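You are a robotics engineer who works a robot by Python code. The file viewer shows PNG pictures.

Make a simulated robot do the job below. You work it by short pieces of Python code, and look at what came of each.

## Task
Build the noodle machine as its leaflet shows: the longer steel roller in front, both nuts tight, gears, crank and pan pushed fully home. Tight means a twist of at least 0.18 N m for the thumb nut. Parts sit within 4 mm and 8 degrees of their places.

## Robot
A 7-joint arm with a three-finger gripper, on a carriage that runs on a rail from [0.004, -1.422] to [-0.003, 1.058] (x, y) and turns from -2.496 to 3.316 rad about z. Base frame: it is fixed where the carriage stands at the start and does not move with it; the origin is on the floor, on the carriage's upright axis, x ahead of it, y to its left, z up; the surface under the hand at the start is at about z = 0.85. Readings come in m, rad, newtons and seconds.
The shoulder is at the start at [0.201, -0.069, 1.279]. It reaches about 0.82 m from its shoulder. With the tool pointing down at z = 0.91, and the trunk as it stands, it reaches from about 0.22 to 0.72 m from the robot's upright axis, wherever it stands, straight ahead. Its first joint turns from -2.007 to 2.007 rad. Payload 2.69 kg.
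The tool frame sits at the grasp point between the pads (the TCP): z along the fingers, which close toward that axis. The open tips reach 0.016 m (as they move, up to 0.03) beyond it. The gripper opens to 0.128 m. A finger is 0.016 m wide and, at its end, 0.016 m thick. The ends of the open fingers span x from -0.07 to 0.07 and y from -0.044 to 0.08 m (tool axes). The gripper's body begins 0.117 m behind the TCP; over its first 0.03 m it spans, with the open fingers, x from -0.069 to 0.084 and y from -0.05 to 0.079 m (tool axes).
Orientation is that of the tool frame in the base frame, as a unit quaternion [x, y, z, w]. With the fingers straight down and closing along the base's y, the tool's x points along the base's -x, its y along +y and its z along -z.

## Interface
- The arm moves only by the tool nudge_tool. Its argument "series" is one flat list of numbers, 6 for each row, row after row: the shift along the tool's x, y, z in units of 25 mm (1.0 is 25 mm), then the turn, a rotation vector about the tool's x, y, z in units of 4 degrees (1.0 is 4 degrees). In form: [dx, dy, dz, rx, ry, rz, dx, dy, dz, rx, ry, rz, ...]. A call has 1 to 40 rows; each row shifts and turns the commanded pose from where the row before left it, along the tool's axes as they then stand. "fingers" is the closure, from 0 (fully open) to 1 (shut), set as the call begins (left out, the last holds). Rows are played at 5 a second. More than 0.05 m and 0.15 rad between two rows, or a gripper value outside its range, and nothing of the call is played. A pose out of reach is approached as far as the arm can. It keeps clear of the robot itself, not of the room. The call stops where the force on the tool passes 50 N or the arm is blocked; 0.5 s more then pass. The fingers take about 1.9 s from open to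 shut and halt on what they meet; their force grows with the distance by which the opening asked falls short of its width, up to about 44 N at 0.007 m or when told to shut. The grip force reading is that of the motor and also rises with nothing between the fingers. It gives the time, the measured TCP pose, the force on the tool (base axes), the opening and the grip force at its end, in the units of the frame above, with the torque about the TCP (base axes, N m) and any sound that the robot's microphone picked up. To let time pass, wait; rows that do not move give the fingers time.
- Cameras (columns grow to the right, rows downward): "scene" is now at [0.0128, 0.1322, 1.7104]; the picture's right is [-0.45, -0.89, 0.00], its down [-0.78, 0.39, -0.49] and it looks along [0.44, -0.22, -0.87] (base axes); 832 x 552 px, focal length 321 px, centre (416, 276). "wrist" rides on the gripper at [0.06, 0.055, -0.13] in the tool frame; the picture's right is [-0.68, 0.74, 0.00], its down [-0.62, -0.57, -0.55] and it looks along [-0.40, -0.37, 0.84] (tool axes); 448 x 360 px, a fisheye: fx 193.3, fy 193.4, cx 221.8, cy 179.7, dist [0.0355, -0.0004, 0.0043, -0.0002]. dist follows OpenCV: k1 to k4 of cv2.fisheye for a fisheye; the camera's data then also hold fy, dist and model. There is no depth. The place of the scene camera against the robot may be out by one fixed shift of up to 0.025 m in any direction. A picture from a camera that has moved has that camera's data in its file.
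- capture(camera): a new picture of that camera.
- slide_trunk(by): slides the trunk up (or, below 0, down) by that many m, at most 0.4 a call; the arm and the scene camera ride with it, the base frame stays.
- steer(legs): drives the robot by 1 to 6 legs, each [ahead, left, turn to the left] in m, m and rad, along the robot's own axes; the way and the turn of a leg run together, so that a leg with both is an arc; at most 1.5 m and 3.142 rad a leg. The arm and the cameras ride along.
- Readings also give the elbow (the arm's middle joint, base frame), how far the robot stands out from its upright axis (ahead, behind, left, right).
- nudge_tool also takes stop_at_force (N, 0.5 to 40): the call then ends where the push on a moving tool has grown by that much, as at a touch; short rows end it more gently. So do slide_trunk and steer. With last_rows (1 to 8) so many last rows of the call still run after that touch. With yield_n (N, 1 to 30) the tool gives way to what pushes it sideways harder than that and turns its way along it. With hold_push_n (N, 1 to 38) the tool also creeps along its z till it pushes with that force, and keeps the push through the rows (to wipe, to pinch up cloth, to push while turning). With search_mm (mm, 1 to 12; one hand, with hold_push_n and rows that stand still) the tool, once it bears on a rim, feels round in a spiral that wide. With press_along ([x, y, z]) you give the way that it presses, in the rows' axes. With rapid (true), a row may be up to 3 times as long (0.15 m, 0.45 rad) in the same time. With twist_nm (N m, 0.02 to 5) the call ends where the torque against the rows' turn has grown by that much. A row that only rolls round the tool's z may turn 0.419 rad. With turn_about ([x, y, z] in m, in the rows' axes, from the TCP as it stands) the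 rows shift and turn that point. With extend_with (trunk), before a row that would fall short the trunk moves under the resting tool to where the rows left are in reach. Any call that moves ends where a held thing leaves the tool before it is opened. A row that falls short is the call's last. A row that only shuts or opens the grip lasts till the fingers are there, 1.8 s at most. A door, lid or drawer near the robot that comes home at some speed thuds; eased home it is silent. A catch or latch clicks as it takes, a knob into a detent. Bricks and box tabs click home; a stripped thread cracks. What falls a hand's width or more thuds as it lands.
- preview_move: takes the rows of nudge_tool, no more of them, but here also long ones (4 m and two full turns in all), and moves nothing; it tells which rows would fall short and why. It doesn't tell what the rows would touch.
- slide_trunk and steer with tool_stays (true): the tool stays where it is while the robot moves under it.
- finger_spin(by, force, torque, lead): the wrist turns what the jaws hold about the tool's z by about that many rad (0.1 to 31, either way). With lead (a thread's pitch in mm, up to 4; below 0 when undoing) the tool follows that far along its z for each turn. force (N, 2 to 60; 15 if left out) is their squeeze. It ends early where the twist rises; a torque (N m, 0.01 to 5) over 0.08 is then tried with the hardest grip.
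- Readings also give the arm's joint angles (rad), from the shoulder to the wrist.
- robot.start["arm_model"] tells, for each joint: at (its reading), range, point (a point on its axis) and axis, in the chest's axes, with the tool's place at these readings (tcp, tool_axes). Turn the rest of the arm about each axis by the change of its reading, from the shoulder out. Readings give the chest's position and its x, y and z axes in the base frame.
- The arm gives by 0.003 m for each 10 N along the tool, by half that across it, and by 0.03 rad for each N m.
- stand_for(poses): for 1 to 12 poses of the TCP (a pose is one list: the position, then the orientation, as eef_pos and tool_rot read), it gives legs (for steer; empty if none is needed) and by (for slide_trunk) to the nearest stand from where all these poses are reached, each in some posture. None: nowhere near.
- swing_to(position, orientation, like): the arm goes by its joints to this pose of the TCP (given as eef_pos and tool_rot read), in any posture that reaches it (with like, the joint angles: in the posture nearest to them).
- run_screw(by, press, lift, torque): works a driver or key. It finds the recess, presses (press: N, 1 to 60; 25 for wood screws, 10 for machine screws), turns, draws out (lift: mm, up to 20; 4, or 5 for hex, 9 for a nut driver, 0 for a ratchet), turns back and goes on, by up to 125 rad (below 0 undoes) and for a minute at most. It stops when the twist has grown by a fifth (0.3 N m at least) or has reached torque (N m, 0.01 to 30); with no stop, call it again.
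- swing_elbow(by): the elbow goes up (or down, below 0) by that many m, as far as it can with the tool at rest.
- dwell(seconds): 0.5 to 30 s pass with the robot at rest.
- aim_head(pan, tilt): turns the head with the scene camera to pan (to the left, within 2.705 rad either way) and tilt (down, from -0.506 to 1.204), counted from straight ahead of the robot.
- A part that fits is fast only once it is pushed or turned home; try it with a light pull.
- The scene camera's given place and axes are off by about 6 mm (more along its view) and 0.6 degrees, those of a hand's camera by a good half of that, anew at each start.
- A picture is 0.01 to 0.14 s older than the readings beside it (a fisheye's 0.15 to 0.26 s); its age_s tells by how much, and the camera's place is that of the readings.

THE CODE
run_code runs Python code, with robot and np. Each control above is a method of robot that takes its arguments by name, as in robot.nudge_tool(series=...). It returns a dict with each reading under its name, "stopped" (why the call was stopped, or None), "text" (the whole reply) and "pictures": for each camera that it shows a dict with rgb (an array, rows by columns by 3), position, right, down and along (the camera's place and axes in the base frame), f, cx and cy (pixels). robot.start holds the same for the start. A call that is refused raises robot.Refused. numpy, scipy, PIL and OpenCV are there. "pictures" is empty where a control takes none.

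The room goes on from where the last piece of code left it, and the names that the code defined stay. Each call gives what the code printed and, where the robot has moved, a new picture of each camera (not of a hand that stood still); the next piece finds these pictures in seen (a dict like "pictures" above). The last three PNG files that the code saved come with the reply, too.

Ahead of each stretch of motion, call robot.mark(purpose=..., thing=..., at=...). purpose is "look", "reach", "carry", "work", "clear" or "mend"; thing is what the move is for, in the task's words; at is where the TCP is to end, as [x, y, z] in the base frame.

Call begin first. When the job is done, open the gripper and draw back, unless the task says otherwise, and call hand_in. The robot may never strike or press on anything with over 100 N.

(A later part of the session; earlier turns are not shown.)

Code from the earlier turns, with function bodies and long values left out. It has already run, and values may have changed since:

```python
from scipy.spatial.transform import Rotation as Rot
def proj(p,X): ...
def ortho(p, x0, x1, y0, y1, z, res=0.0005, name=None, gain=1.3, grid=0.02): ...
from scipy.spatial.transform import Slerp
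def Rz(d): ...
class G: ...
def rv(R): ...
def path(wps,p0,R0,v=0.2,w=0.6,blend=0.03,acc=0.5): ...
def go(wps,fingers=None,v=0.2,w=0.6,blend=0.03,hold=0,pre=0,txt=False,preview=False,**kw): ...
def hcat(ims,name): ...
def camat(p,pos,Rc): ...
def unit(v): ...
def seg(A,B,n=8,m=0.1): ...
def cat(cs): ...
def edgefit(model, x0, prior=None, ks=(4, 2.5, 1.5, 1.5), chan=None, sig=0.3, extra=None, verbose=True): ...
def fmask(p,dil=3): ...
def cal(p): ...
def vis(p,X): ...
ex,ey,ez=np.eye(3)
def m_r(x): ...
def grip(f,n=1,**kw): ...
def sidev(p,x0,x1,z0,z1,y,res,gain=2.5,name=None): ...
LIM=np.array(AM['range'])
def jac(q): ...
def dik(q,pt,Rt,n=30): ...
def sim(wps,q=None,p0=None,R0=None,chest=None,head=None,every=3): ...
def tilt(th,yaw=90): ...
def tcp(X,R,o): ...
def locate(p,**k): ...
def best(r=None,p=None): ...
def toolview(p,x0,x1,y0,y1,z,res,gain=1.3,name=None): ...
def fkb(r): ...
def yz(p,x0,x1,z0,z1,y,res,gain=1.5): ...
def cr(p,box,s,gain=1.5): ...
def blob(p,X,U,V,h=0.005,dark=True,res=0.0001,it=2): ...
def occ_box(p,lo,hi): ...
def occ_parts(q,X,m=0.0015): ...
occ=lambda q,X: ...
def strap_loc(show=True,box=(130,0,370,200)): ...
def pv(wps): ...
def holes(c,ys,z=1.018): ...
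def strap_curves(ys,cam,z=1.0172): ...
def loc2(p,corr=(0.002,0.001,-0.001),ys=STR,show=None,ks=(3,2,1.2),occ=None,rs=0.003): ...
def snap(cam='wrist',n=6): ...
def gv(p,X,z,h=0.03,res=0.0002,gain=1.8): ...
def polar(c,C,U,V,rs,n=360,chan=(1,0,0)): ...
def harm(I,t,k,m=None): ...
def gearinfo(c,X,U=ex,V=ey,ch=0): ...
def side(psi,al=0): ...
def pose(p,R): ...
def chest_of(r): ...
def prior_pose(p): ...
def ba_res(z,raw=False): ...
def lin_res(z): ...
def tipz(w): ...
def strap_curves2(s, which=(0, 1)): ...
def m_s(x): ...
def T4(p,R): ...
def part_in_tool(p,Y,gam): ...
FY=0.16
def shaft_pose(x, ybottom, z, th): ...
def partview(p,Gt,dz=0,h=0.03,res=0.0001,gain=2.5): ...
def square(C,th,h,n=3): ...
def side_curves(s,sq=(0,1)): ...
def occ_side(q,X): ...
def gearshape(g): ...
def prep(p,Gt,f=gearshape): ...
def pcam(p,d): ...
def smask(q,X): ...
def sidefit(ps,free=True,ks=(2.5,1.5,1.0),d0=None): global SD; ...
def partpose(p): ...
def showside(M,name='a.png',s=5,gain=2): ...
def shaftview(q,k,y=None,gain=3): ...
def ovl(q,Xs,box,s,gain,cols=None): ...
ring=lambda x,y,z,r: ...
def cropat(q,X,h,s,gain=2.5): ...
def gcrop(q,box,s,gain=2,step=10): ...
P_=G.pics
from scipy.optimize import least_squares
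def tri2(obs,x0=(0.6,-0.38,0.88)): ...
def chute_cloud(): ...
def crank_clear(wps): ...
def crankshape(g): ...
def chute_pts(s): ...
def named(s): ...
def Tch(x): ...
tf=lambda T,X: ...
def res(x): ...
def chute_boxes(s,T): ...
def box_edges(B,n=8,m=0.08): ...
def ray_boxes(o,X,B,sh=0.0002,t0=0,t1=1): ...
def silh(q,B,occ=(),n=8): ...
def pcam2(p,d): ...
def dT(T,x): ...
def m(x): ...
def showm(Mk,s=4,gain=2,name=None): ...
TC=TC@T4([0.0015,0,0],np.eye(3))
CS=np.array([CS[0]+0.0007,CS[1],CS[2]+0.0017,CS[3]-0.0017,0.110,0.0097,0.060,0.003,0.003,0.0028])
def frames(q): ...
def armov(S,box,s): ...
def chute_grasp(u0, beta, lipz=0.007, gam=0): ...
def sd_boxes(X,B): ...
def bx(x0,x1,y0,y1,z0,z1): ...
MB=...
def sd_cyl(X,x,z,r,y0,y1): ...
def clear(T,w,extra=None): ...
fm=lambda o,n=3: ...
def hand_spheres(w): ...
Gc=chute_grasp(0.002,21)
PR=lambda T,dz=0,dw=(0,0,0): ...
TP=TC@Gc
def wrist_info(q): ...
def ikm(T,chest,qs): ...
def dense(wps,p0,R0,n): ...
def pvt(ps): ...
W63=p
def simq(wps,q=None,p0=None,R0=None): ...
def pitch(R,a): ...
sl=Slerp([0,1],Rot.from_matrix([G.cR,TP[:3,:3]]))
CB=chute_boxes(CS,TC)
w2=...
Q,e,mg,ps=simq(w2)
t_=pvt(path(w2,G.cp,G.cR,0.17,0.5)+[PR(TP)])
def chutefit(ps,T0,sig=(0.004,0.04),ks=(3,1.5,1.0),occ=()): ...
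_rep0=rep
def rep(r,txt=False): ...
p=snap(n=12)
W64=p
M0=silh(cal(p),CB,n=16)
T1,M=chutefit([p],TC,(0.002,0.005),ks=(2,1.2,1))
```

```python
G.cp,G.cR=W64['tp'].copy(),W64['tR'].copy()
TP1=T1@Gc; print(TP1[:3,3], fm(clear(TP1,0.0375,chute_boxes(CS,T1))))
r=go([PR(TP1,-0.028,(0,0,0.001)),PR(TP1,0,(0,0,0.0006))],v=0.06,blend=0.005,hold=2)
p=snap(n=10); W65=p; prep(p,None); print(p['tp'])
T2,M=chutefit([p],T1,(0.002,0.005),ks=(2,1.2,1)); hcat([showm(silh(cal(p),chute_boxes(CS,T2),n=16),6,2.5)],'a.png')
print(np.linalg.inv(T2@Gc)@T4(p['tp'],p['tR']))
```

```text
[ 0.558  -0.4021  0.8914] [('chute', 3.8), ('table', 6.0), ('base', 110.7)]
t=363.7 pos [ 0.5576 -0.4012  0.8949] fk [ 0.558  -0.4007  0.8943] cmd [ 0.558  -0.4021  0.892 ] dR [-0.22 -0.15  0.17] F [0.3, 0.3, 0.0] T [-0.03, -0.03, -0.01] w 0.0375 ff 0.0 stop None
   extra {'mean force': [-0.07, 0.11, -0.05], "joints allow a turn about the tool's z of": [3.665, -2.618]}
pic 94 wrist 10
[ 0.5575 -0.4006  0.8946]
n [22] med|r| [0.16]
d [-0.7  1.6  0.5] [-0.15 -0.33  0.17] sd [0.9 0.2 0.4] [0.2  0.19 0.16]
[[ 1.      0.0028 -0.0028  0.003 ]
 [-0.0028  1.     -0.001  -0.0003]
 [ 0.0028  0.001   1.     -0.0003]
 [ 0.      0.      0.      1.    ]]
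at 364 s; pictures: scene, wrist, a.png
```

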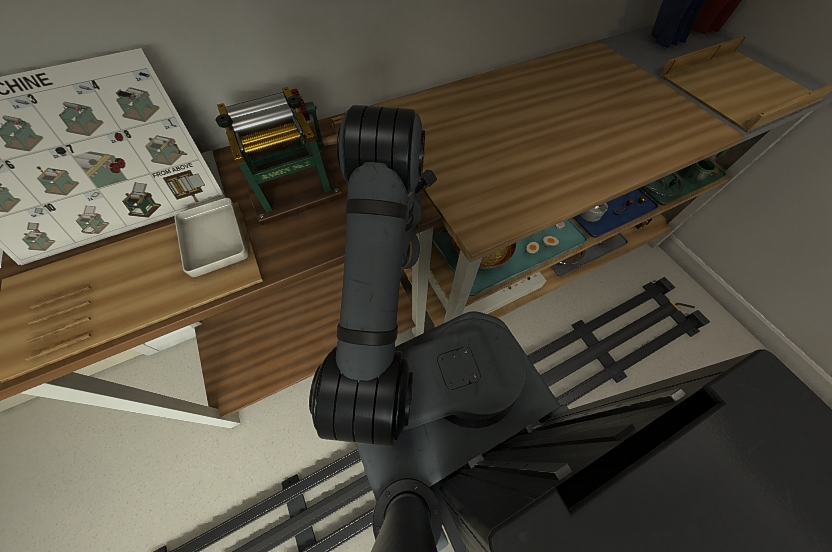

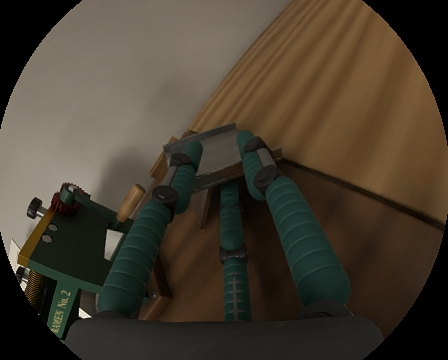

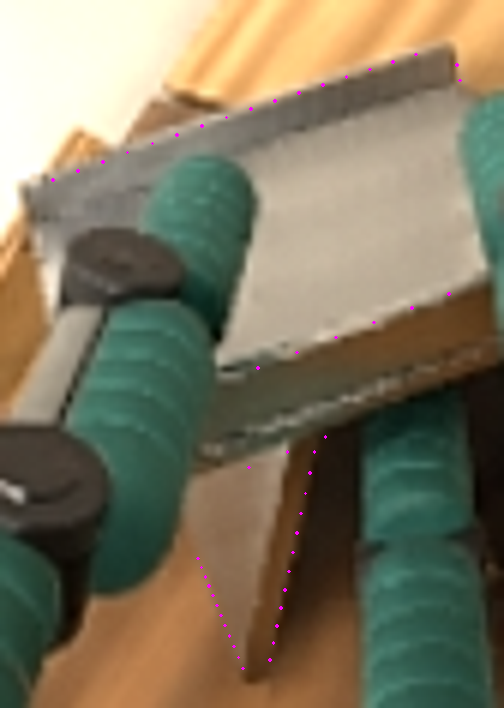

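```python
grip(1.0)
p=snap(n=10); W66=p; prep(p,None); print(p['tp'])
T3,M=chutefit([p],T2,(0.003,0.04),ks=(3,1.5,1)); hcat([showm(silh(cal(p),chute_boxes(CS,T3),n=16),6,2.5)],'a.png')
print(np.linalg.inv(T3@Gc)@T4(p['tp'],p['tR']))
```

```text
t=364.7 pos [ 0.5586 -0.4009  0.8944] fk [ 0.5583 -0.3997  0.8937] cmd [ 0.558  -0.4021  0.892 ] dR [-0.17 -0.01  0.33] F [0.2, 0.4, -0.3] T [0.01, 0.14, 0.0] w 0.0216 ff 38.1 stop None
   extra {'mean force': [0.03, 0.14, 0.26], "joints allow a turn about the tool's z of": [3.665, -2.618]}
pic 95 wrist 5
[ 0.5581 -0.3997  0.8939]
n [28] med|r| [0.19]
d [ 2.8 -1.6  0.5] [-0.47 -1.17 -1.61] sd [0.6 0.1 0.4] [0.25 0.24 0.2 ]
[[ 0.9995  0.0113 -0.0299  0.0028]
 [-0.0122  0.9995 -0.0286 -0.0006]
 [ 0.0296  0.0289  0.9991  0.    ]
 [ 0.      0.      0.      1.    ]]
at 365 s; pictures: scene, wrist, a.png
```

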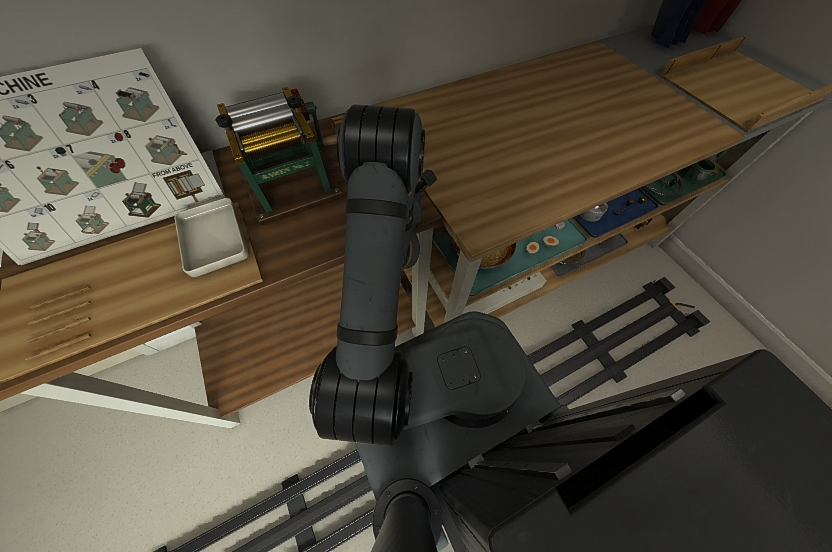

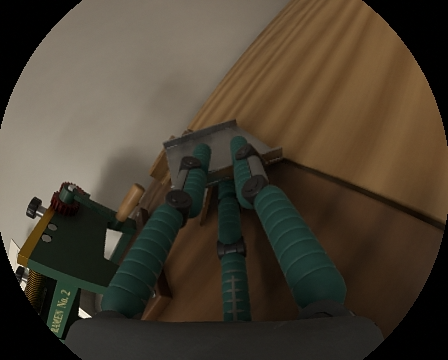

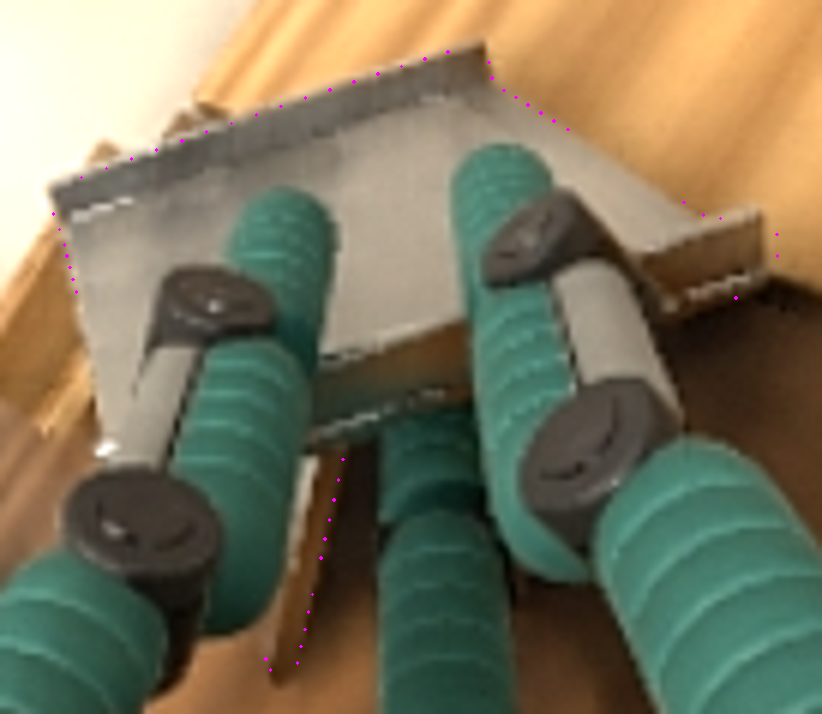

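```python
ids=[56,60,61,76,77,81,82,84,85,93,94]
def silh2(q,B,occ=(),n=8,old=False):
    q,X,Tn,mk=silh(q,B,occ,n)
    if old:   # drop the tongue's rear-face edges, which blend with the table in the far views
        c,R,h=B[1]; a=(X-c)@R; mk=mk&~((np.abs(a[:,0]-h[0])<1e-6)&(np.abs(a[:,1])<h[1]+1e-6))
    return q,X,Tn,mk
for i in (93,94,95): P_[i]['mask']=fmask(P_[i],dil=1)
def m(x):
    B=chute_boxes(x[6:16],dT(TC,x)); o=[silh2(pcam2(P_[i],x[22+6*k:28+6*k]),B,n=8 if i<90 else 16,old=i<90) for k,i in enumerate(ids)]
    return o+[silh(cal(W66),chute_boxes(x[6:16],dT(T3,x[16:22])),n=16)]
c0=CS.copy(); c0[2]-=0.001; c0[3]-=0.001; c0[5]=0.009
x,sd=edgefit(m,[0]*6+list(c0)+[0]*6+[0]*6*len(ids),[.002]*3+[.02]*3+[.003,.03,.003,.003,.002,.002,.002,.001,.0007,.0005]+[.003]*3+[.03]*3+([.0008]*3+[.002]*3)*(len(ids)-2)+([.0015]*3+[.003]*3)*2,ks=(2.5,1.5,1.0))
print((x[:22]*1000).round(1),(sd[:22]*1000).round(1)); M=m(x); hcat([showm(M[k],6,2.5) for k in (-3,-1)],'a.png'); xs=x.copy()
```

```text
n [26, 68, 51, 16, 12, 49, 41, 17, 15, 69, 54, 59] med|r| [0.15, 0.2, 0.16, 0.08, 0.18, 0.14, 0.12, 0.26, 0.16, 0.15, 0.15, 0.13]
[  0.3  -0.5  -0.9  -0.7  -2.6   0.3  75.2 451.9  43.2  59.  108.6   9.5  62.2   3.3   3.    0.8   1.5  -0.   -1.1  -5.1  13.9 -19.4] [0.4 0.3 0.5 3.8 1.8 1.4 0.3 3.9 0.3 0.3 0.3 0.2 0.5 0.3 0.2 0.1 0.7 0.2 0.4 4.2 3.9 2.6]
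at 365 s; pictures: a.png
```

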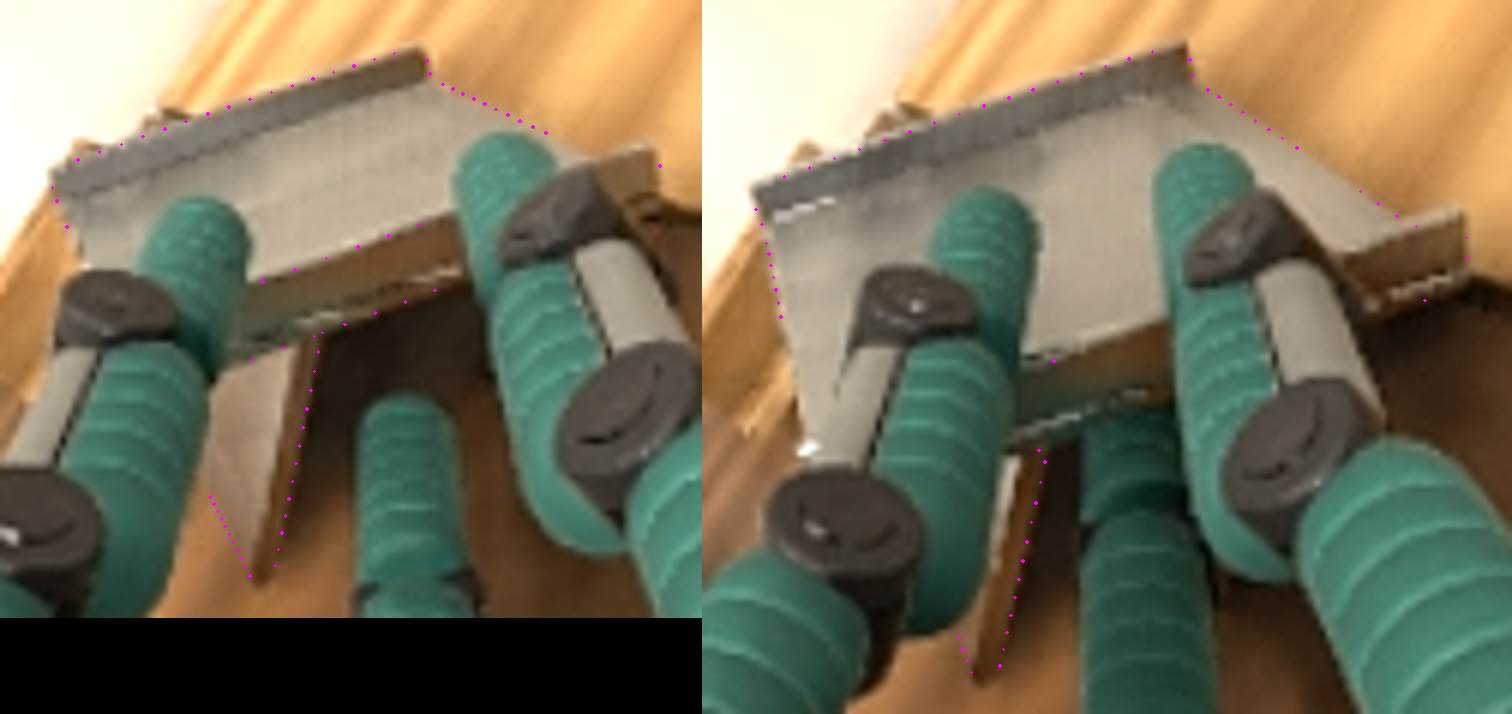

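```python
CS=xs[6:16].copy(); T3b=dT(T3,xs[16:22]); Gch=np.linalg.inv(T4(W66['tp'],W66['tR']))@T3b; print(Gch@Gc)
G.cp,G.cR=W66['tp'].copy(),W66['tR'].copy()
def chute_pose(x,y,z,R=None):
    T=T4([x,y,z],Rz(FY) if R is None else R)@np.linalg.inv(Gch); return T[:3,3],T[:3,:3]
Xch=box_edges(chute_boxes(CS,np.eye(4)),n=14,m=0)[0]
def chute_clear(p_,R_):
    X=tf(T4(p_,R_)@Gch,Xch); o=dict(zip(MB,sd_boxes(X,MB.values()).min(1))); o['gear']=min(sd_cyl(X,x,1.0,0.022,-.246,-.2306).min() for x in (.704,.744)); o['x<.845']=0.845-X[:,0].max(); return o
pH,RH=chute_pose(0.781,-0.1534,1.013); print(pH)
sl2=Slerp([0,1],Rot.from_matrix([G.cR,RH]))
w3=[(G.cp+[0.005,0,0.07],G.cR),([0.67,-0.37,1.06],pitch(sl2(0.45).as_matrix(),6)),(pH+[-0.012,-0.09,0.035],sl2(0.95).as_matrix()),(pH+[0,-0.005,0.025],RH),(pH,RH)]
ps=path(w3,G.cp,G.cR,0.17,0.5,0.025)
for a in ps: print(a[0].round(3),fm(chute_clear(*a),2),fm(clear(T4(*a),0.022),1))
print(pvt(ps+[chute_pose(0.782,-0.1534,0.970)]))
```

```text
[[ 0.9998 -0.0051  0.021  -0.0026]
 [ 0.0041  0.9987  0.0505 -0.0014]
 [-0.0213 -0.0504  0.9985  0.0002]
 [ 0.      0.      0.      1.    ]]
[ 0.7757 -0.2135  1.0968]
[ 0.559 -0.4    0.903] [('table', 7.8), ('handle', 58.2)] [('table', 24.2)]
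[ 0.561 -0.4    0.93 ] [('table', 35.1), ('handle', 40.5)] [('table', 51.5)]
[ 0.565 -0.399  0.959] [('handle', 33.3), ('table', 63.5)] [('table', 80.0)]
[ 0.575 -0.397  0.974] [('handle', 23.0), ('crank', 73.3)] [('table', 92.6)]
[ 0.586 -0.393  0.985] [('handle', 16.1), ('crank', 62.7)] [('table', 98.1)]
[ 0.598 -0.39   0.995] [('handle', 21.1), ('crank', 53.1)] [('handle', 97.9)]
[ 0.61  -0.387  1.006] [('handle', 29.7), ('crank', 44.4)] [('handle', 93.6)]
[ 0.622 -0.383  1.017] [('crank', 36.1), ('handle', 37.6)] [('handle', 92.0)]
[ 0.634 -0.38   1.027] [('crank', 28.3), ('handle', 45.0)] [('handle', 93.1)]
[ 0.645 -0.377  1.038] [('crank', 21.2), ('gear', 43.1)] [('crank', 95.8)]
[ 0.657 -0.374  1.048] [('crank', 16.4), ('gear', 36.4)] [('crank', 90.9)]
[ 0.668 -0.37   1.058] [('crank', 13.9), ('gear', 29.9)] [('crank', 88.1)]
[ 0.678 -0.364  1.066] [('crank', 10.7), ('gear', 22.0)] [('crank', 84.6)]
[ 0.687 -0.358  1.073] [('crank', 8.6), ('gear', 13.8)] [('crank', 81.2)]
[ 0.696 -0.352  1.08 ] [('gear', 6.1), ('crank', 8.2)] [('crank', 78.9)]
[ 0.704 -0.346  1.086] [('gear', 3.0), ('crank', 10.7)] [('crank', 78.4)]
[ 0.713 -0.339  1.093] [('gear', 5.9), ('wallR', 13.7)] [('crank', 79.8)]
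[ 0.722 -0.333  1.1  ] [('gear', 9.5), ('wallR', 15.0)] [('crank', 82.3)]
[ 0.731 -0.327  1.107] [('gear', 13.2), ('x<.845', 14.6)] [('crank', 84.0)]
[ 0.74  -0.32   1.114] [('x<.845', 13.2), ('gear', 17.6)] [('crank', 87.6)]
[ 0.749 -0.314  1.12 ] [('x<.845', 12.4), ('gear', 22.8)] [('gear', 91.2)]
[ 0.757 -0.308  1.127] [('x<.845', 12.2), ('gear', 29.0)] [('gear', 95.6)]
[ 0.765 -0.292  1.13 ] [('x<.845', 11.9), ('wallR', 29.5)] [('gear', 92.0)]
[ 0.77  -0.262  1.127] [('x<.845', 11.0), ('wallR', 24.8)] [('gear', 77.4)]
[ 0.774 -0.23   1.123] [('x<.845', 10.0), ('wallR', 27.1)] [('wallR', 69.3)]
[ 0.776 -0.215  1.106] [('x<.845', 9.4), ('xbar', 21.6)] [('gear', 51.2)]
[ 0.776 -0.214  1.097] [('x<.845', 9.4), ('xbar', 12.5)] [('gear', 42.6)]
every row is in reach
at 365 s; pictures: scene, wrist
```

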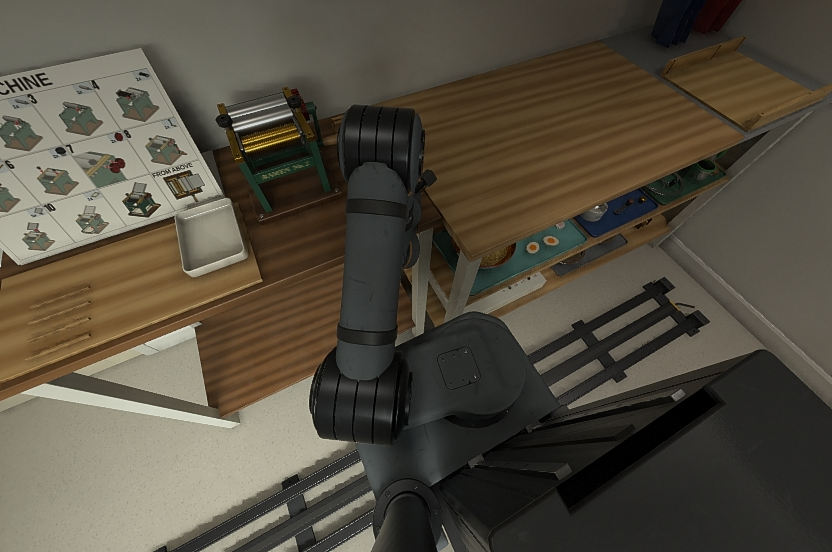

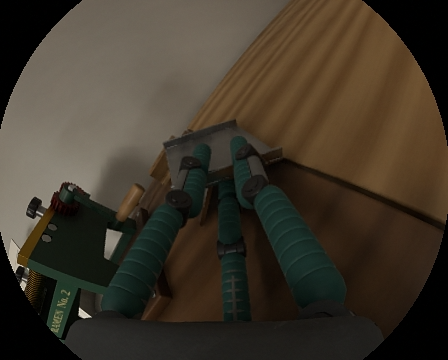

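```python
for k,q in ((9,W64),(10,W65)):
    d=xs[22+6*k:28+6*k]; Tt=T4(q['tp']+d[:3],Rot.from_rotvec(d[3:]).as_matrix()@q['tR']); E=np.linalg.inv(Tt)@dT(TC,xs)@Gc; print((d*1000).round(1),np.degrees(Rz(-30)@rv(E[:3,:3])).round(2))
print(np.degrees(Rz(-30)@rv((Gch@Gc)[:3,:3])).round(2))
w3=[(G.cp+[0.005,0,0.10],G.cR),([0.665,-0.375,1.11],pitch(sl2(0.45).as_matrix(),6)),(pH+[-0.015,-0.09,0.04],sl2(0.95).as_matrix()),(pH+[0,-0.005,0.028],RH),(pH,RH)]
ps=path(w3,G.cp,G.cR,0.17,0.5,0.025)
cl=[fm({k:v for k,v in chute_clear(*a).items() if k not in('table','x<.845','xbar')},1)[0] for a in ps]; print(cl)
t_=pvt(ps+[chute_pose(0.782,-0.1534,0.970)]); print(t_)
assert 'every row is in reach' in t_ and min(c[1] for c in cl)>20
robot.mark(purpose='carry',thing='chute',at=[float(v) for v in chute_pose(0.782,-0.1534,0.973)[0]])
go(w3,v=0.17,w=0.5,blend=0.025,hold=2,txt=True)
p=snap(n=10); W67=p; prep(p,None); p['mask']=fmask(p,dil=1); print(p['tp'])
Tn=T4(p['tp'],p['tR'])@Gch; showm(silh(cal(p),chute_boxes(CS,Tn),n=16),6,2.5,'a.png')
cropat(p,[0.78,-0.17,1.0],50,9,3).save('b.png')
S67=snap('scene'); cropat(S67,[0.78,-0.15,1.03],55,9,1.8).save('c.png')
```

```text
[-1.   1.2  0.6 -0.3  0.   1.5] [ 0.38  0.3  -0.07]
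[-0.9  0.3 -0.  -0.2 -0.2 -1. ] [-0.86  0.25  0.14]
[-1.9   2.5   0.26]
[('handle', 58.3), ('handle', 40.9), ('handle', 36.4), ('handle', 38.5), ('handle', 41.5), ('handle', 48.1), ('crank', 54.0), ('crank', 45.8), ('crank', 38.1), ('crank', 33.1), ('crank', 33.1), ('crank', 37.4), ('crank', 42.6), ('crank', 42.7), ('gear', 40.3), ('gear', 37.4), ('gear', 36.1), ('gear', 35.1), ('gear', 34.0), ('gear', 33.5), ('gear', 33.5), ('gear', 34.1), ('gear', 35.7), ('wallR', 34.0), ('wallR', 28.3), ('wallR', 30.3), ('wallR', 31.7), ('wallL', 32.6)]
every row is in reach
t=370.8 pos [ 0.7745 -0.2133  1.0989] fk [ 0.7745 -0.2134  1.0968] cmd [ 0.7757 -0.2135  1.0968] dR [-0.32 -0.56 -0.24] F [0.8, 0.5, -1.1] T [-0.09, 0.01, 0.04] w 0.021 ff 44.0 stop None
time: 370.8
eef_pos: [0.7745, -0.2133, 1.0989]
tool_rot: [0.298, 0.6, 0.735, -0.104]
ft_force: [0.8, 0.5, -1.1]
mean force: [-0.15, 0.12, -1.84]
torque: [-0.09, 0.01, 0.04]
gripper_width: 0.021
finger_force: 44.0
joint angles: [-0.202, 0.637, 1.276, 0.468, 0.935, 2.101, -0.278]
elbow: [0.4717, -0.3772, 1.0747]
joints allow a turn about the tool's z of: [3.316, -2.967]
trunk travel left (down, up): [-0.641, 0.349]
robot x, y, heading: [0.0004, -0.2906, -0.002]
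stands out: [0.803, 0.219, 1.56, 1.341]
chest position: [0.0005, -0.2914, 1.0246]
chest axes: [[1.0, 0.0012, -0.0003], [-0.0012, 1.0, 0.0], [0.0003, 0.0, 1.0]]
head pan, tilt: [-0.464, 1.054]
pic 96 wrist 10
[ 0.7739 -0.2133  1.0975]
pic 97 scene 8
at 371 s; pictures: scene, wrist, a.png, b.png, c.png
```

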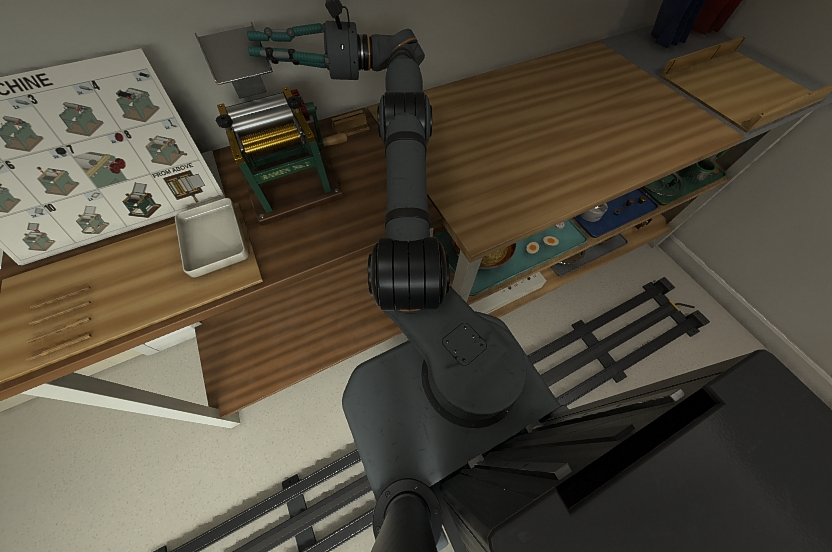

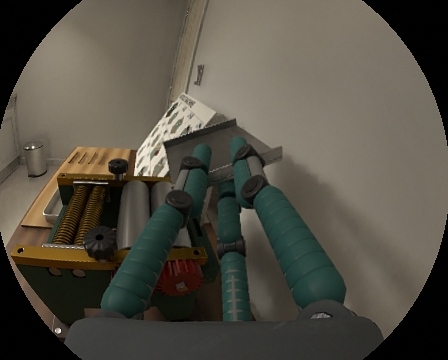

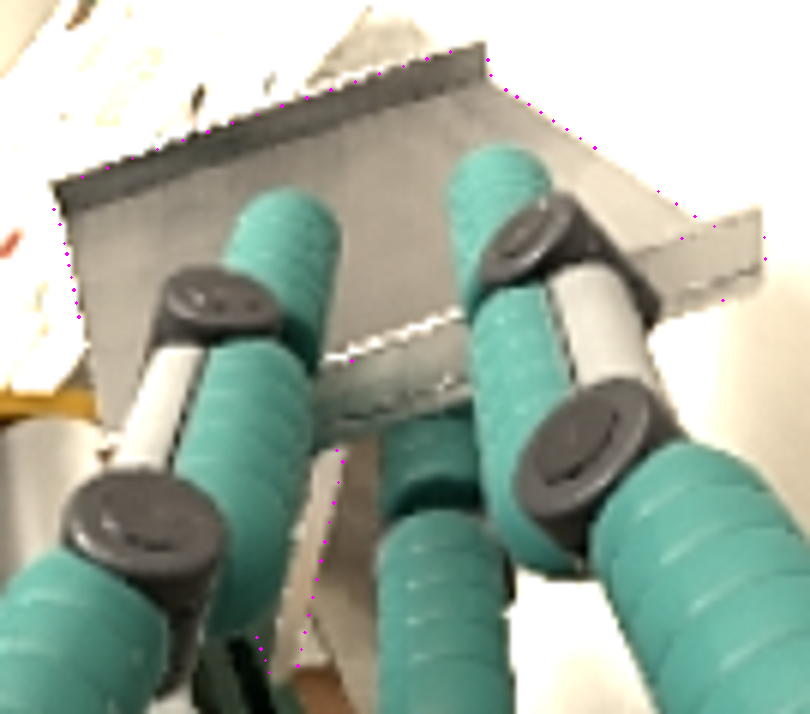

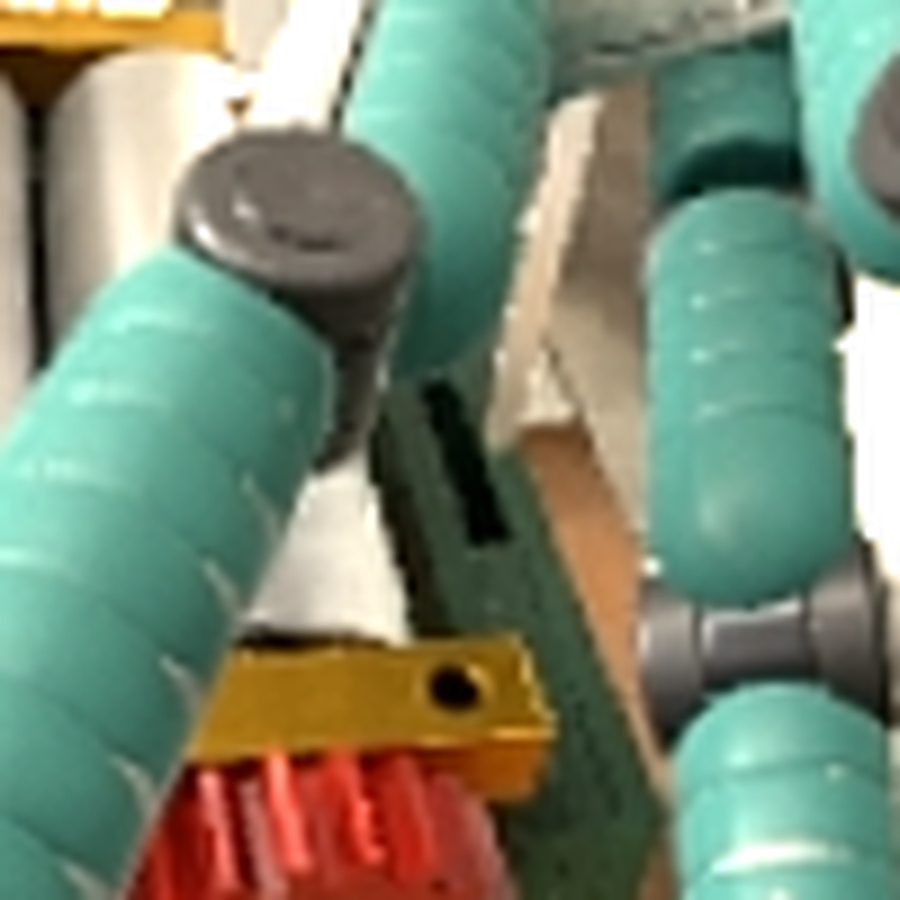

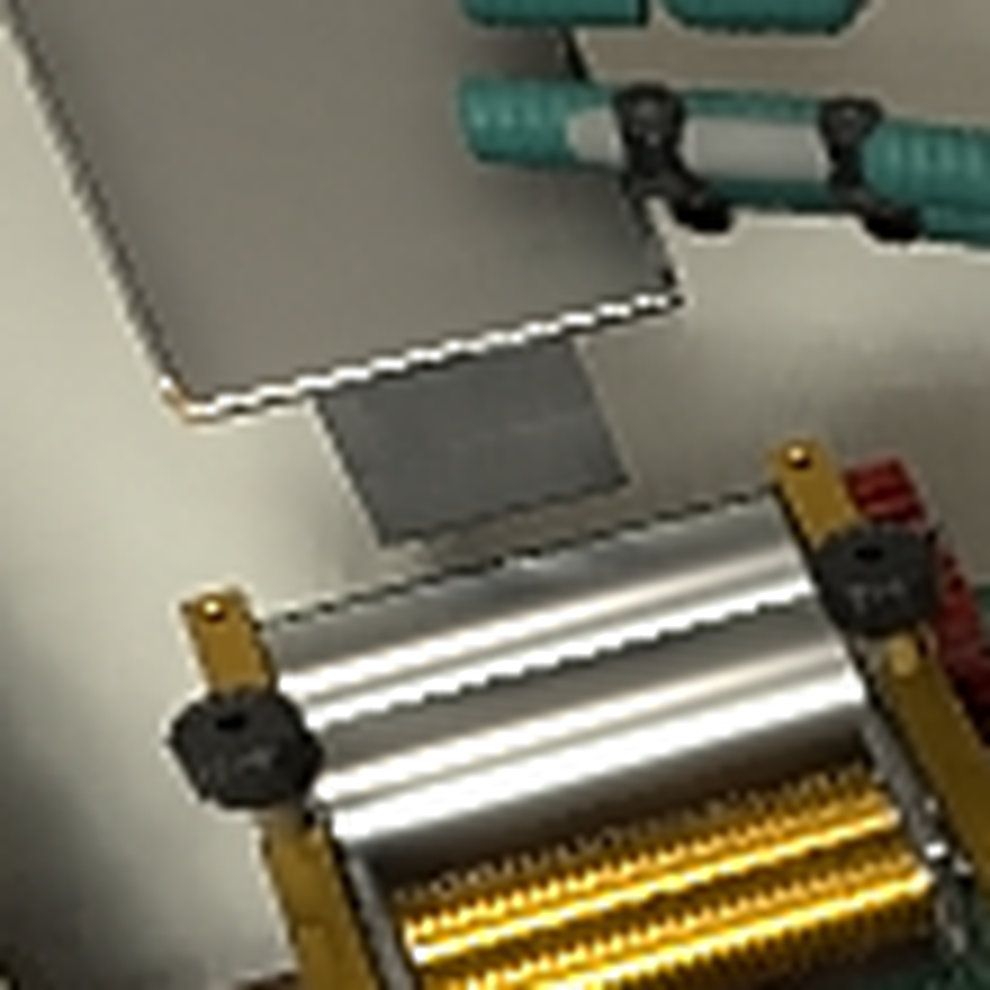

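```python
def strapB(yc): return (np.array([0.6769,yc,1.0133]),Rz(FY),np.array([0.0937,0.007,0.0057]))
SB=[strapB(-0.2236),strapB(-0.0837)]
OCC=[bx(.656,.698,-.245,-.202,1.019,1.05),bx(.656,.698,-.105,-.062,1.019,1.05),bx(.68,.768,-.248,-.2308,.975,1.024),bx(.69,.758,-.2164,-.091,.98,1.021),bx(.605,.67,-.2164,-.091,.98,1.018)]
def slot_curves(s):
    xc,yc,wd,ln,zt=s; W=lambda a,b: np.array([xc,yc,zt])+Rz(FY)@np.array([a,b,0])
    return cat([seg(W(-wd/2,-ln/2),W(-wd/2,ln/2),10),seg(W(wd/2,-ln/2),W(wd/2,ln/2),10),seg(W(-wd/2,-ln/2),W(wd/2,-ln/2),3,0.35),seg(W(-wd/2,ln/2),W(wd/2,ln/2),3,0.35)])
def scam(S,d):
    R=Rot.from_rotvec(d[3:6]).as_matrix()@np.array([S['right'],S['down'],S['along']]).T; q=camat(S,np.array(S['position'])+d[:3],R); q.pop('mask',None); return q
# first guess of the scene camera from the four strap pins
u0_,v0_=[int(a) for a in proj(S67,np.array([0.78,-0.15,1.03]))]
obs=[([0.7625,-0.2234,1.019],(798,457)),([0.7625,-0.0835,1.019],(211,610))]
for X,uv in obs: print(proj(S67,np.array(X)),np.array(uv)/9-0.5+[u0_-55,v0_-55])
so=least_squares(lambda d: np.concatenate([(proj(scam(S67,d),np.array(X))-(np.array(uv)/9-0.5+[u0_-55,v0_-55]))/0.3 for X,uv in obs]+[d/np.array([.012]*3+[.008]*3)]),np.zeros(6)); dS=so.x; print(dS)
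def jointfit(W,S,Gch,dS,sl0,ks=(2,1.2,1.0),sg=(0.002,0.02),slsd=(.003,.002,.001,.002,.0005)):
    def m(x):
        cw=pcam(W,x[0:6]); Tt=T4(W['tp0']+x[:3],Rot.from_rotvec(x[3:6]).as_matrix()@W['tR0']); T=dT(Tt@Gch,x[6:12]); B=chute_boxes(CS,T)
        X,Tn=slot_curves(x[18:23]); o=[silh(cw,B,SB+OCC,n=16),silh(cw,SB,OCC+B,n=24),(cw,X,Tn,vis(cw,X)&~ray_boxes(cw['position'],X,B+SB,sh=-0.001))]
        if S is not None:
            cs=scam(S,x[12:18]); HB=[(tf(Tt,[0,0,-0.045]),Tt[:3,:3],np.array([0.035,0.035,0.08]))]
            o+=[silh(cs,B,SB+OCC+HB,n=16),silh(cs,SB,OCC+B+HB,n=24)]
        return o
    x,sd=edgefit(m,[0]*12+list(dS)+list(sl0),[.0015]*3+[.003]*3+[sg[0]]*3+[sg[1]]*3+[.008]*3+[.006]*3+list(slsd),ks=ks)
    W['tp']=W['tp0']+x[:3]; W['tR']=Rot.from_rotvec(x[3:6]).as_matrix()@W['tR0']; Tt=T4(W['tp'],W['tR']); T=dT(Tt@Gch,x[6:12])
    print('tool d',(x[:6]*1000).round(1),'chute d',(x[6:12]*1000).round(1),'sd',(sd[6:12]*1000).round(1),'scene',(x[12:18]*1000).round(1)); print('slot',(x[18:]*1000).round(1),(sd[18:]*1000).round(1))
    print('tongue bottom',(T[:3,3]*1000).round(1),'rot deg',np.degrees(rv(T[:3,:3])).round(2))
    return T,np.linalg.inv(Tt)@T,x,m(x)
T5,Gch5,x5,M=jointfit(W67,S67,Gch,dS,[0.781,-0.1534,0.005,0.063,1.0003])
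hcat([showm(M[2],12,3),showm(M[1],4,2)],'a.png'); hcat([showm(M[3],8,1.8),showm(M[4],7,1.8)],'b.png')
ortho(cal(W67),0.75,0.81,-0.24,-0.10,1.0003,0.00012,'c.png',3,0.01)
```

```text
[290.3151  94.0742] [285.1667  88.2778]
[225.2731 111.5634] [219.9444 105.2778]
[-0.0133 -0.0038 -0.0038 -0.002   0.0037 -0.0005]
n [62, 40, 10, 81, 37] med|r| [0.13, 0.18, 0.07, 0.16, 0.15]
tool d [-0.3  0.1  1.5  1.9  1.5 -0.9] chute d [-1.3  0.2  1.   1.8 22.4 10. ] sd [0.2 0.4 0.1 1.7 2.3 2.4] scene [-17.3  -2.3  -5.1  -7.7  -1.3   1.5]
slot [ 780.1 -153.6    5.4   63.1 1000.3] [0.3 1.  0.3 1.8 0.5]
tongue bottom [ 778.6 -153.2 1016. ] rot deg [-0.09  0.79  0.51]
at 371 s; pictures: a.png, b.png, c.png
```

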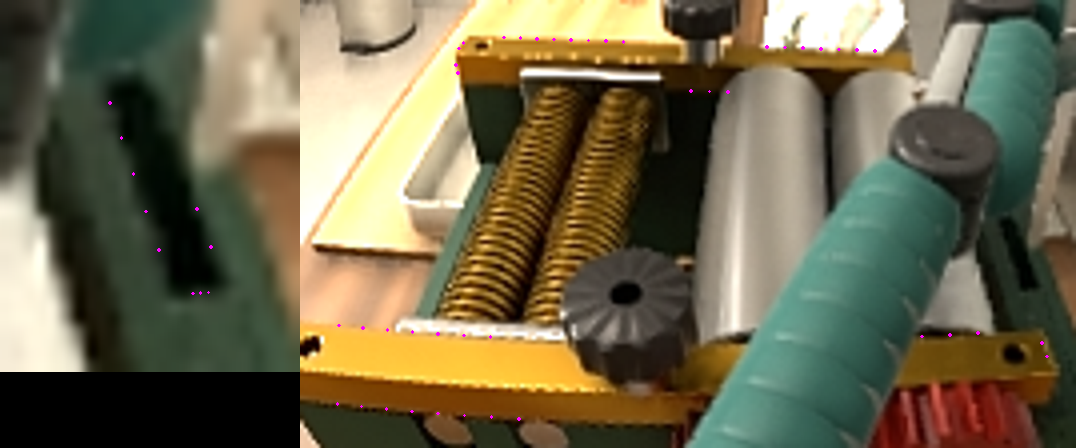

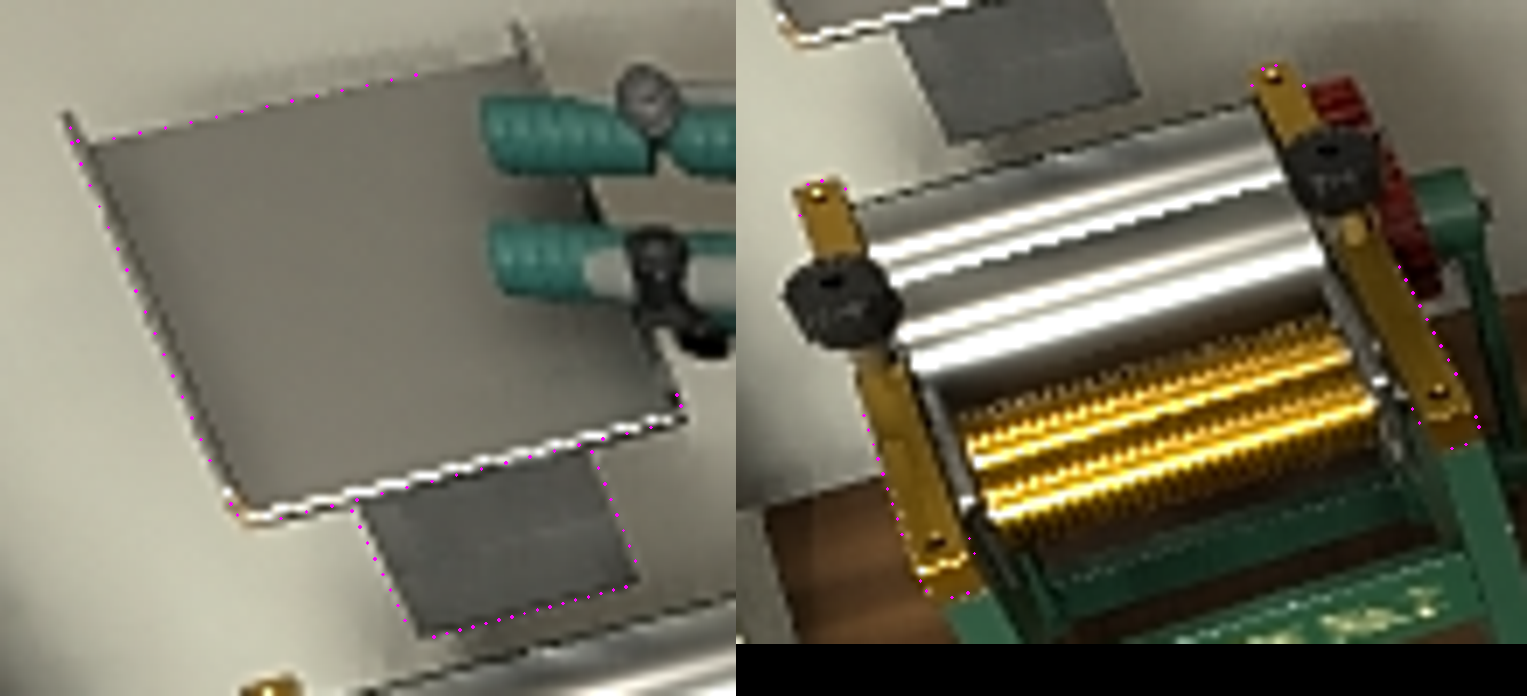

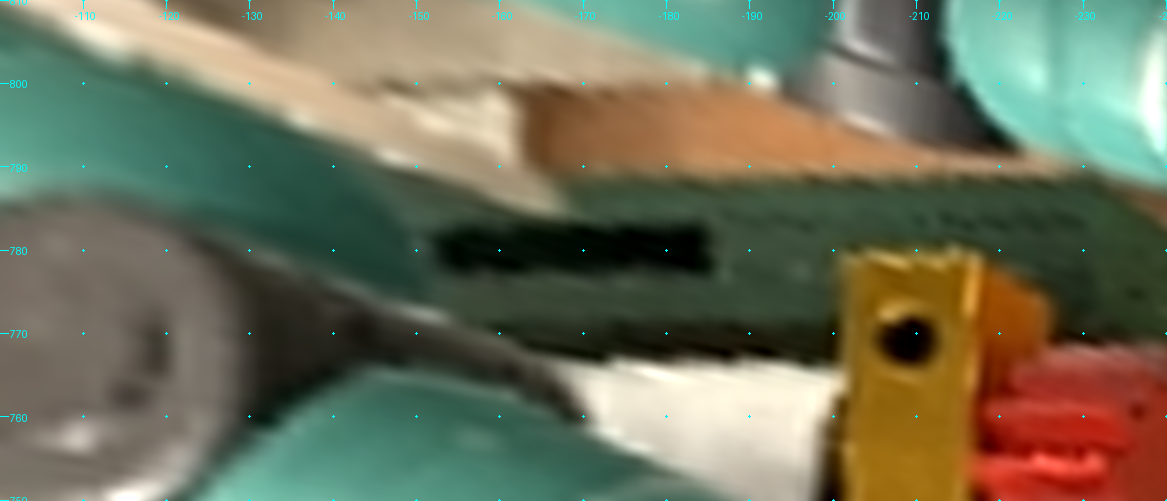

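```python
Gch=Gch5; G.cp,G.cR=W67['tp'].copy(),W67['tR'].copy(); SL=x5[18:23].copy(); dS=x5[12:18].copy()
go([chute_pose(SL[0],-0.1533,1.009),chute_pose(SL[0],-0.1533,1.004)],v=0.04,blend=0.002,hold=2)
p=snap(n=10); W68=p; prep(p,None); p['mask']=fmask(p,dil=1); S68=snap('scene')
T6,Gch6,x6,M=jointfit(W68,S68,Gch,dS,SL,sg=(0.0007,0.005),slsd=(.0004,.001,.0004,.001,.0003))
hcat([showm(M[0],6,2.5),showm(M[3],7,1.8)],'a.png')
ortho(cal(W68),0.75,0.81,-0.24,-0.10,1.0003,0.00012,'c.png',3,0.01)
```

```text
t=371.8 pos [ 0.7752 -0.2154  1.087 ] fk [ 0.7756 -0.2145  1.0854] cmd [ 0.7736 -0.2134  1.0868] dR [0.23 0.25 0.07] F [0.1, 1.0, -1.0] T [-0.17, 0.03, 0.0] w 0.021 ff 43.7 stop None
   extra {'mean force': [-0.47, -0.2, -1.73], "joints allow a turn about the tool's z of": [3.491, -2.967]}
pic 98 wrist 7
pic 99 scene 8
n [61, 40, 5, 66, 36] med|r| [0.14, 0.18, 0.07, 0.22, 0.14]
tool d [ 0.4  0.2  0.4  0.3  0.4 -1.4] chute d [ 0.4  0.3 -0.1 -0.3 -2.9  0.6] sd [0.2 0.3 0.1 1.6 2.2 2.2] scene [-17.2   0.1  -1.1  -7.7   3.5  -2. ]
slot [ 780.5 -153.5    5.2   63.1 1000.4] [0.3 0.6 0.4 0.9 0.3]
tongue bottom [ 781.6 -154.  1003.5] rot deg [0.26 0.17 0.2 ]
at 372 s; pictures: scene, wrist, a.png, c.png
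```

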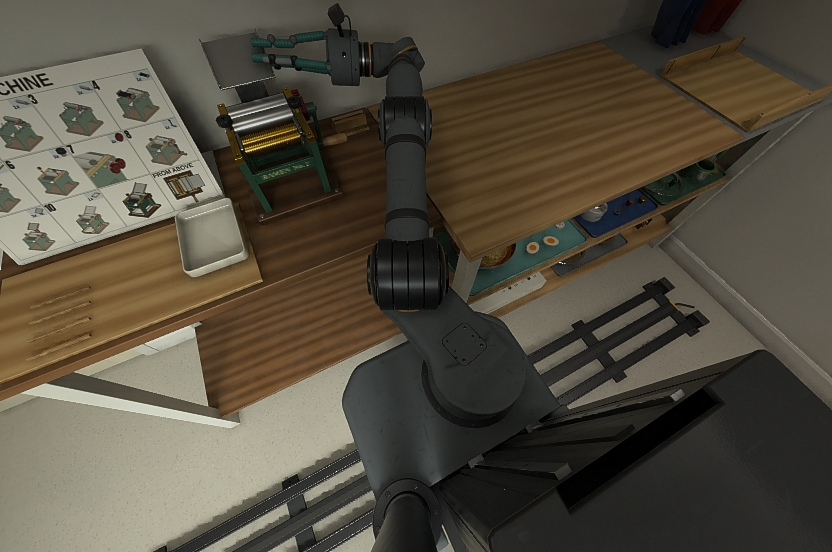

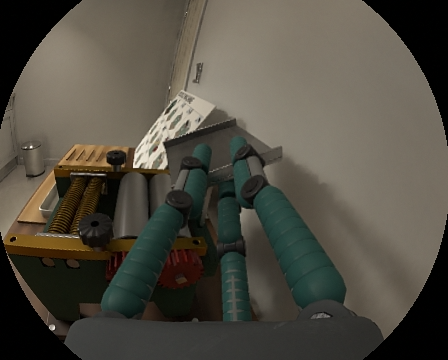

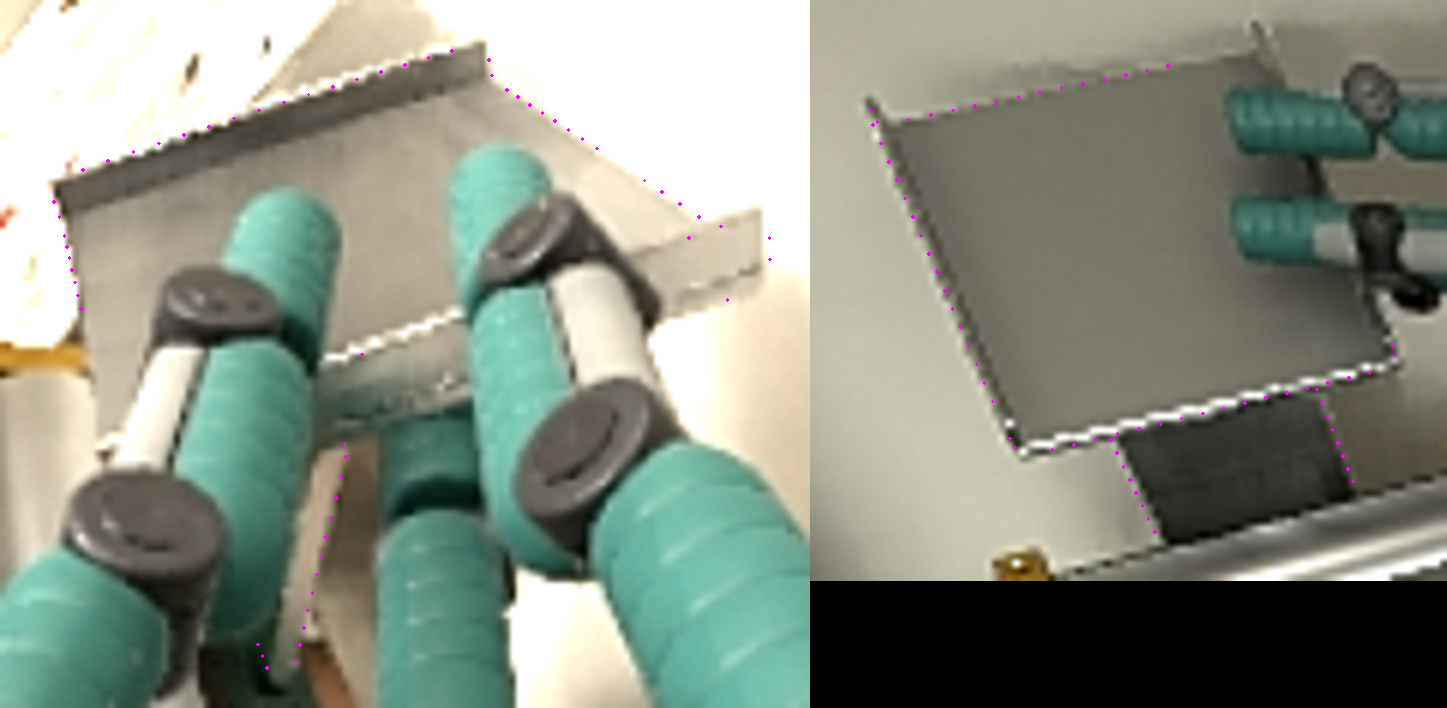

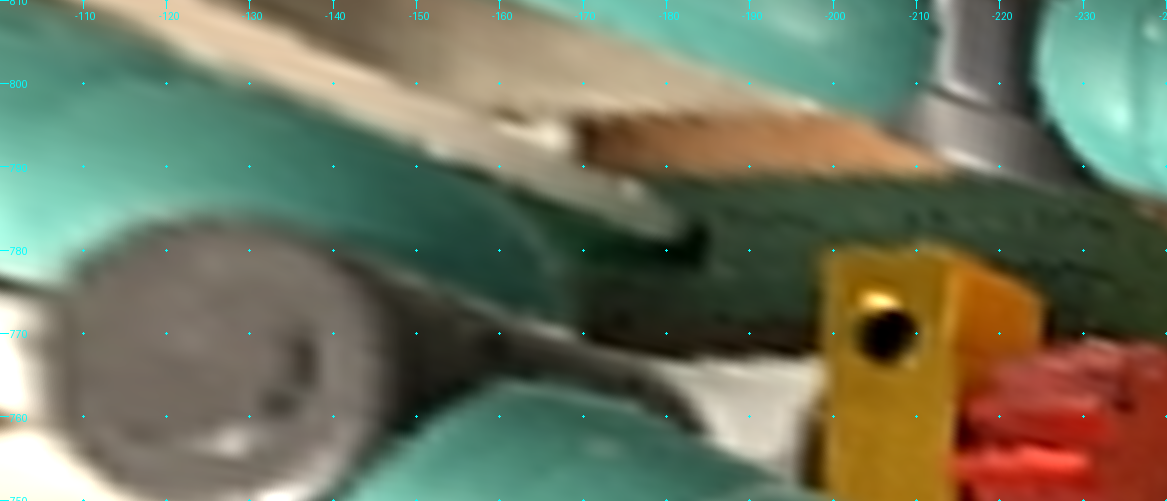

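```python
Gch=Gch6; c0=G.cp.copy(); dS=x6[12:18].copy()
r=go([(c0+[-0.001,0.0008,-0.0012],None),(c0+[-0.0012,0.0008,-0.036],None)],v=0.02,blend=0.0007,stop_at_force=4,txt=True)
p=snap(n=10); W69=p; prep(p,None); p['mask']=fmask(p,dil=1); S69=snap('scene')
T7,Gch7,x7,M=jointfit(W69,S69,Gch,dS,SL,sg=(0.001,0.01),slsd=(.0004,.001,.0004,.001,.0003))
hcat([showm(M[0],6,2.5),showm(M[3],7,1.8)],'a.png')
ortho(cal(W69),0.75,0.81,-0.24,-0.10,1.0003,0.00012,'c.png',3,0.01)
```

```text
t=373.0 pos [ 0.7734 -0.2123  1.0804] fk [ 0.7737 -0.2122  1.0807] cmd [ 0.7724 -0.2126  1.0508] dR [0.22 0.01 0.12] F [1.6, 0.4, -0.7] T [-0.06, -0.13, -0.04] w 0.021 ff 43.6 stop stopped in row 4: the force on the tool changed by as much as was asked; the commanded pose now lies on the row's line, as far along as the tool got
time: 373.0
eef_pos: [0.7734, -0.2123, 1.0804]
tool_rot: [0.294, 0.597, 0.739, -0.1]
ft_force: [1.6, 0.4, -0.7]
torque: [-0.06, -0.13, -0.04]
gripper_width: 0.021
finger_force: 43.6
joint angles: [-0.239, 0.681, 1.307, 0.483, 0.934, 2.114, -0.339]
elbow: [0.4718, -0.3757, 1.0639]
joints allow a turn about the tool's z of: [3.491, -2.793]
trunk travel left (down, up): [-0.642, 0.348]
robot x, y, heading: [0.0004, -0.2906, -0.002]
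stands out: [0.802, 0.218, 1.56, 1.341]
chest position: [0.0006, -0.2913, 1.0246]
chest axes: [[1.0, 0.0012, -0.0004], [-0.0012, 1.0, 0.0], [0.0004, 0.0, 1.0]]
head pan, tilt: [-0.464, 1.054]
stopped in row 4: the force on the tool changed by as much as was asked; the commanded pose now lies on the row's line, as far along as the tool got
pic 100 wrist 6
pic 101 scene 8
n [60, 40, 3, 62, 36] med|r| [0.15, 0.11, 0.01, 0.2, 0.13]
tool d [ 0.2 -0.5  0.4 -0.8  1.4 -0.3] chute d [-0.2 -0.4  0.1  0.6 -0.  -1.2] sd [0.2 0.3 0.1 1.7 2.3 2.4] scene [-17.4  -0.8  -0.4  -6.9   3.9  -1. ]
slot [ 780.1 -153.5    5.4   63.  1000.3] [0.4 0.6 0.4 0.9 0.3]
tongue bottom [ 779.7 -152.6  998.4] rot deg [ 0.23 -0.04  0.13]
at 373 s; pictures: scene, wrist, a.png, c.png
```

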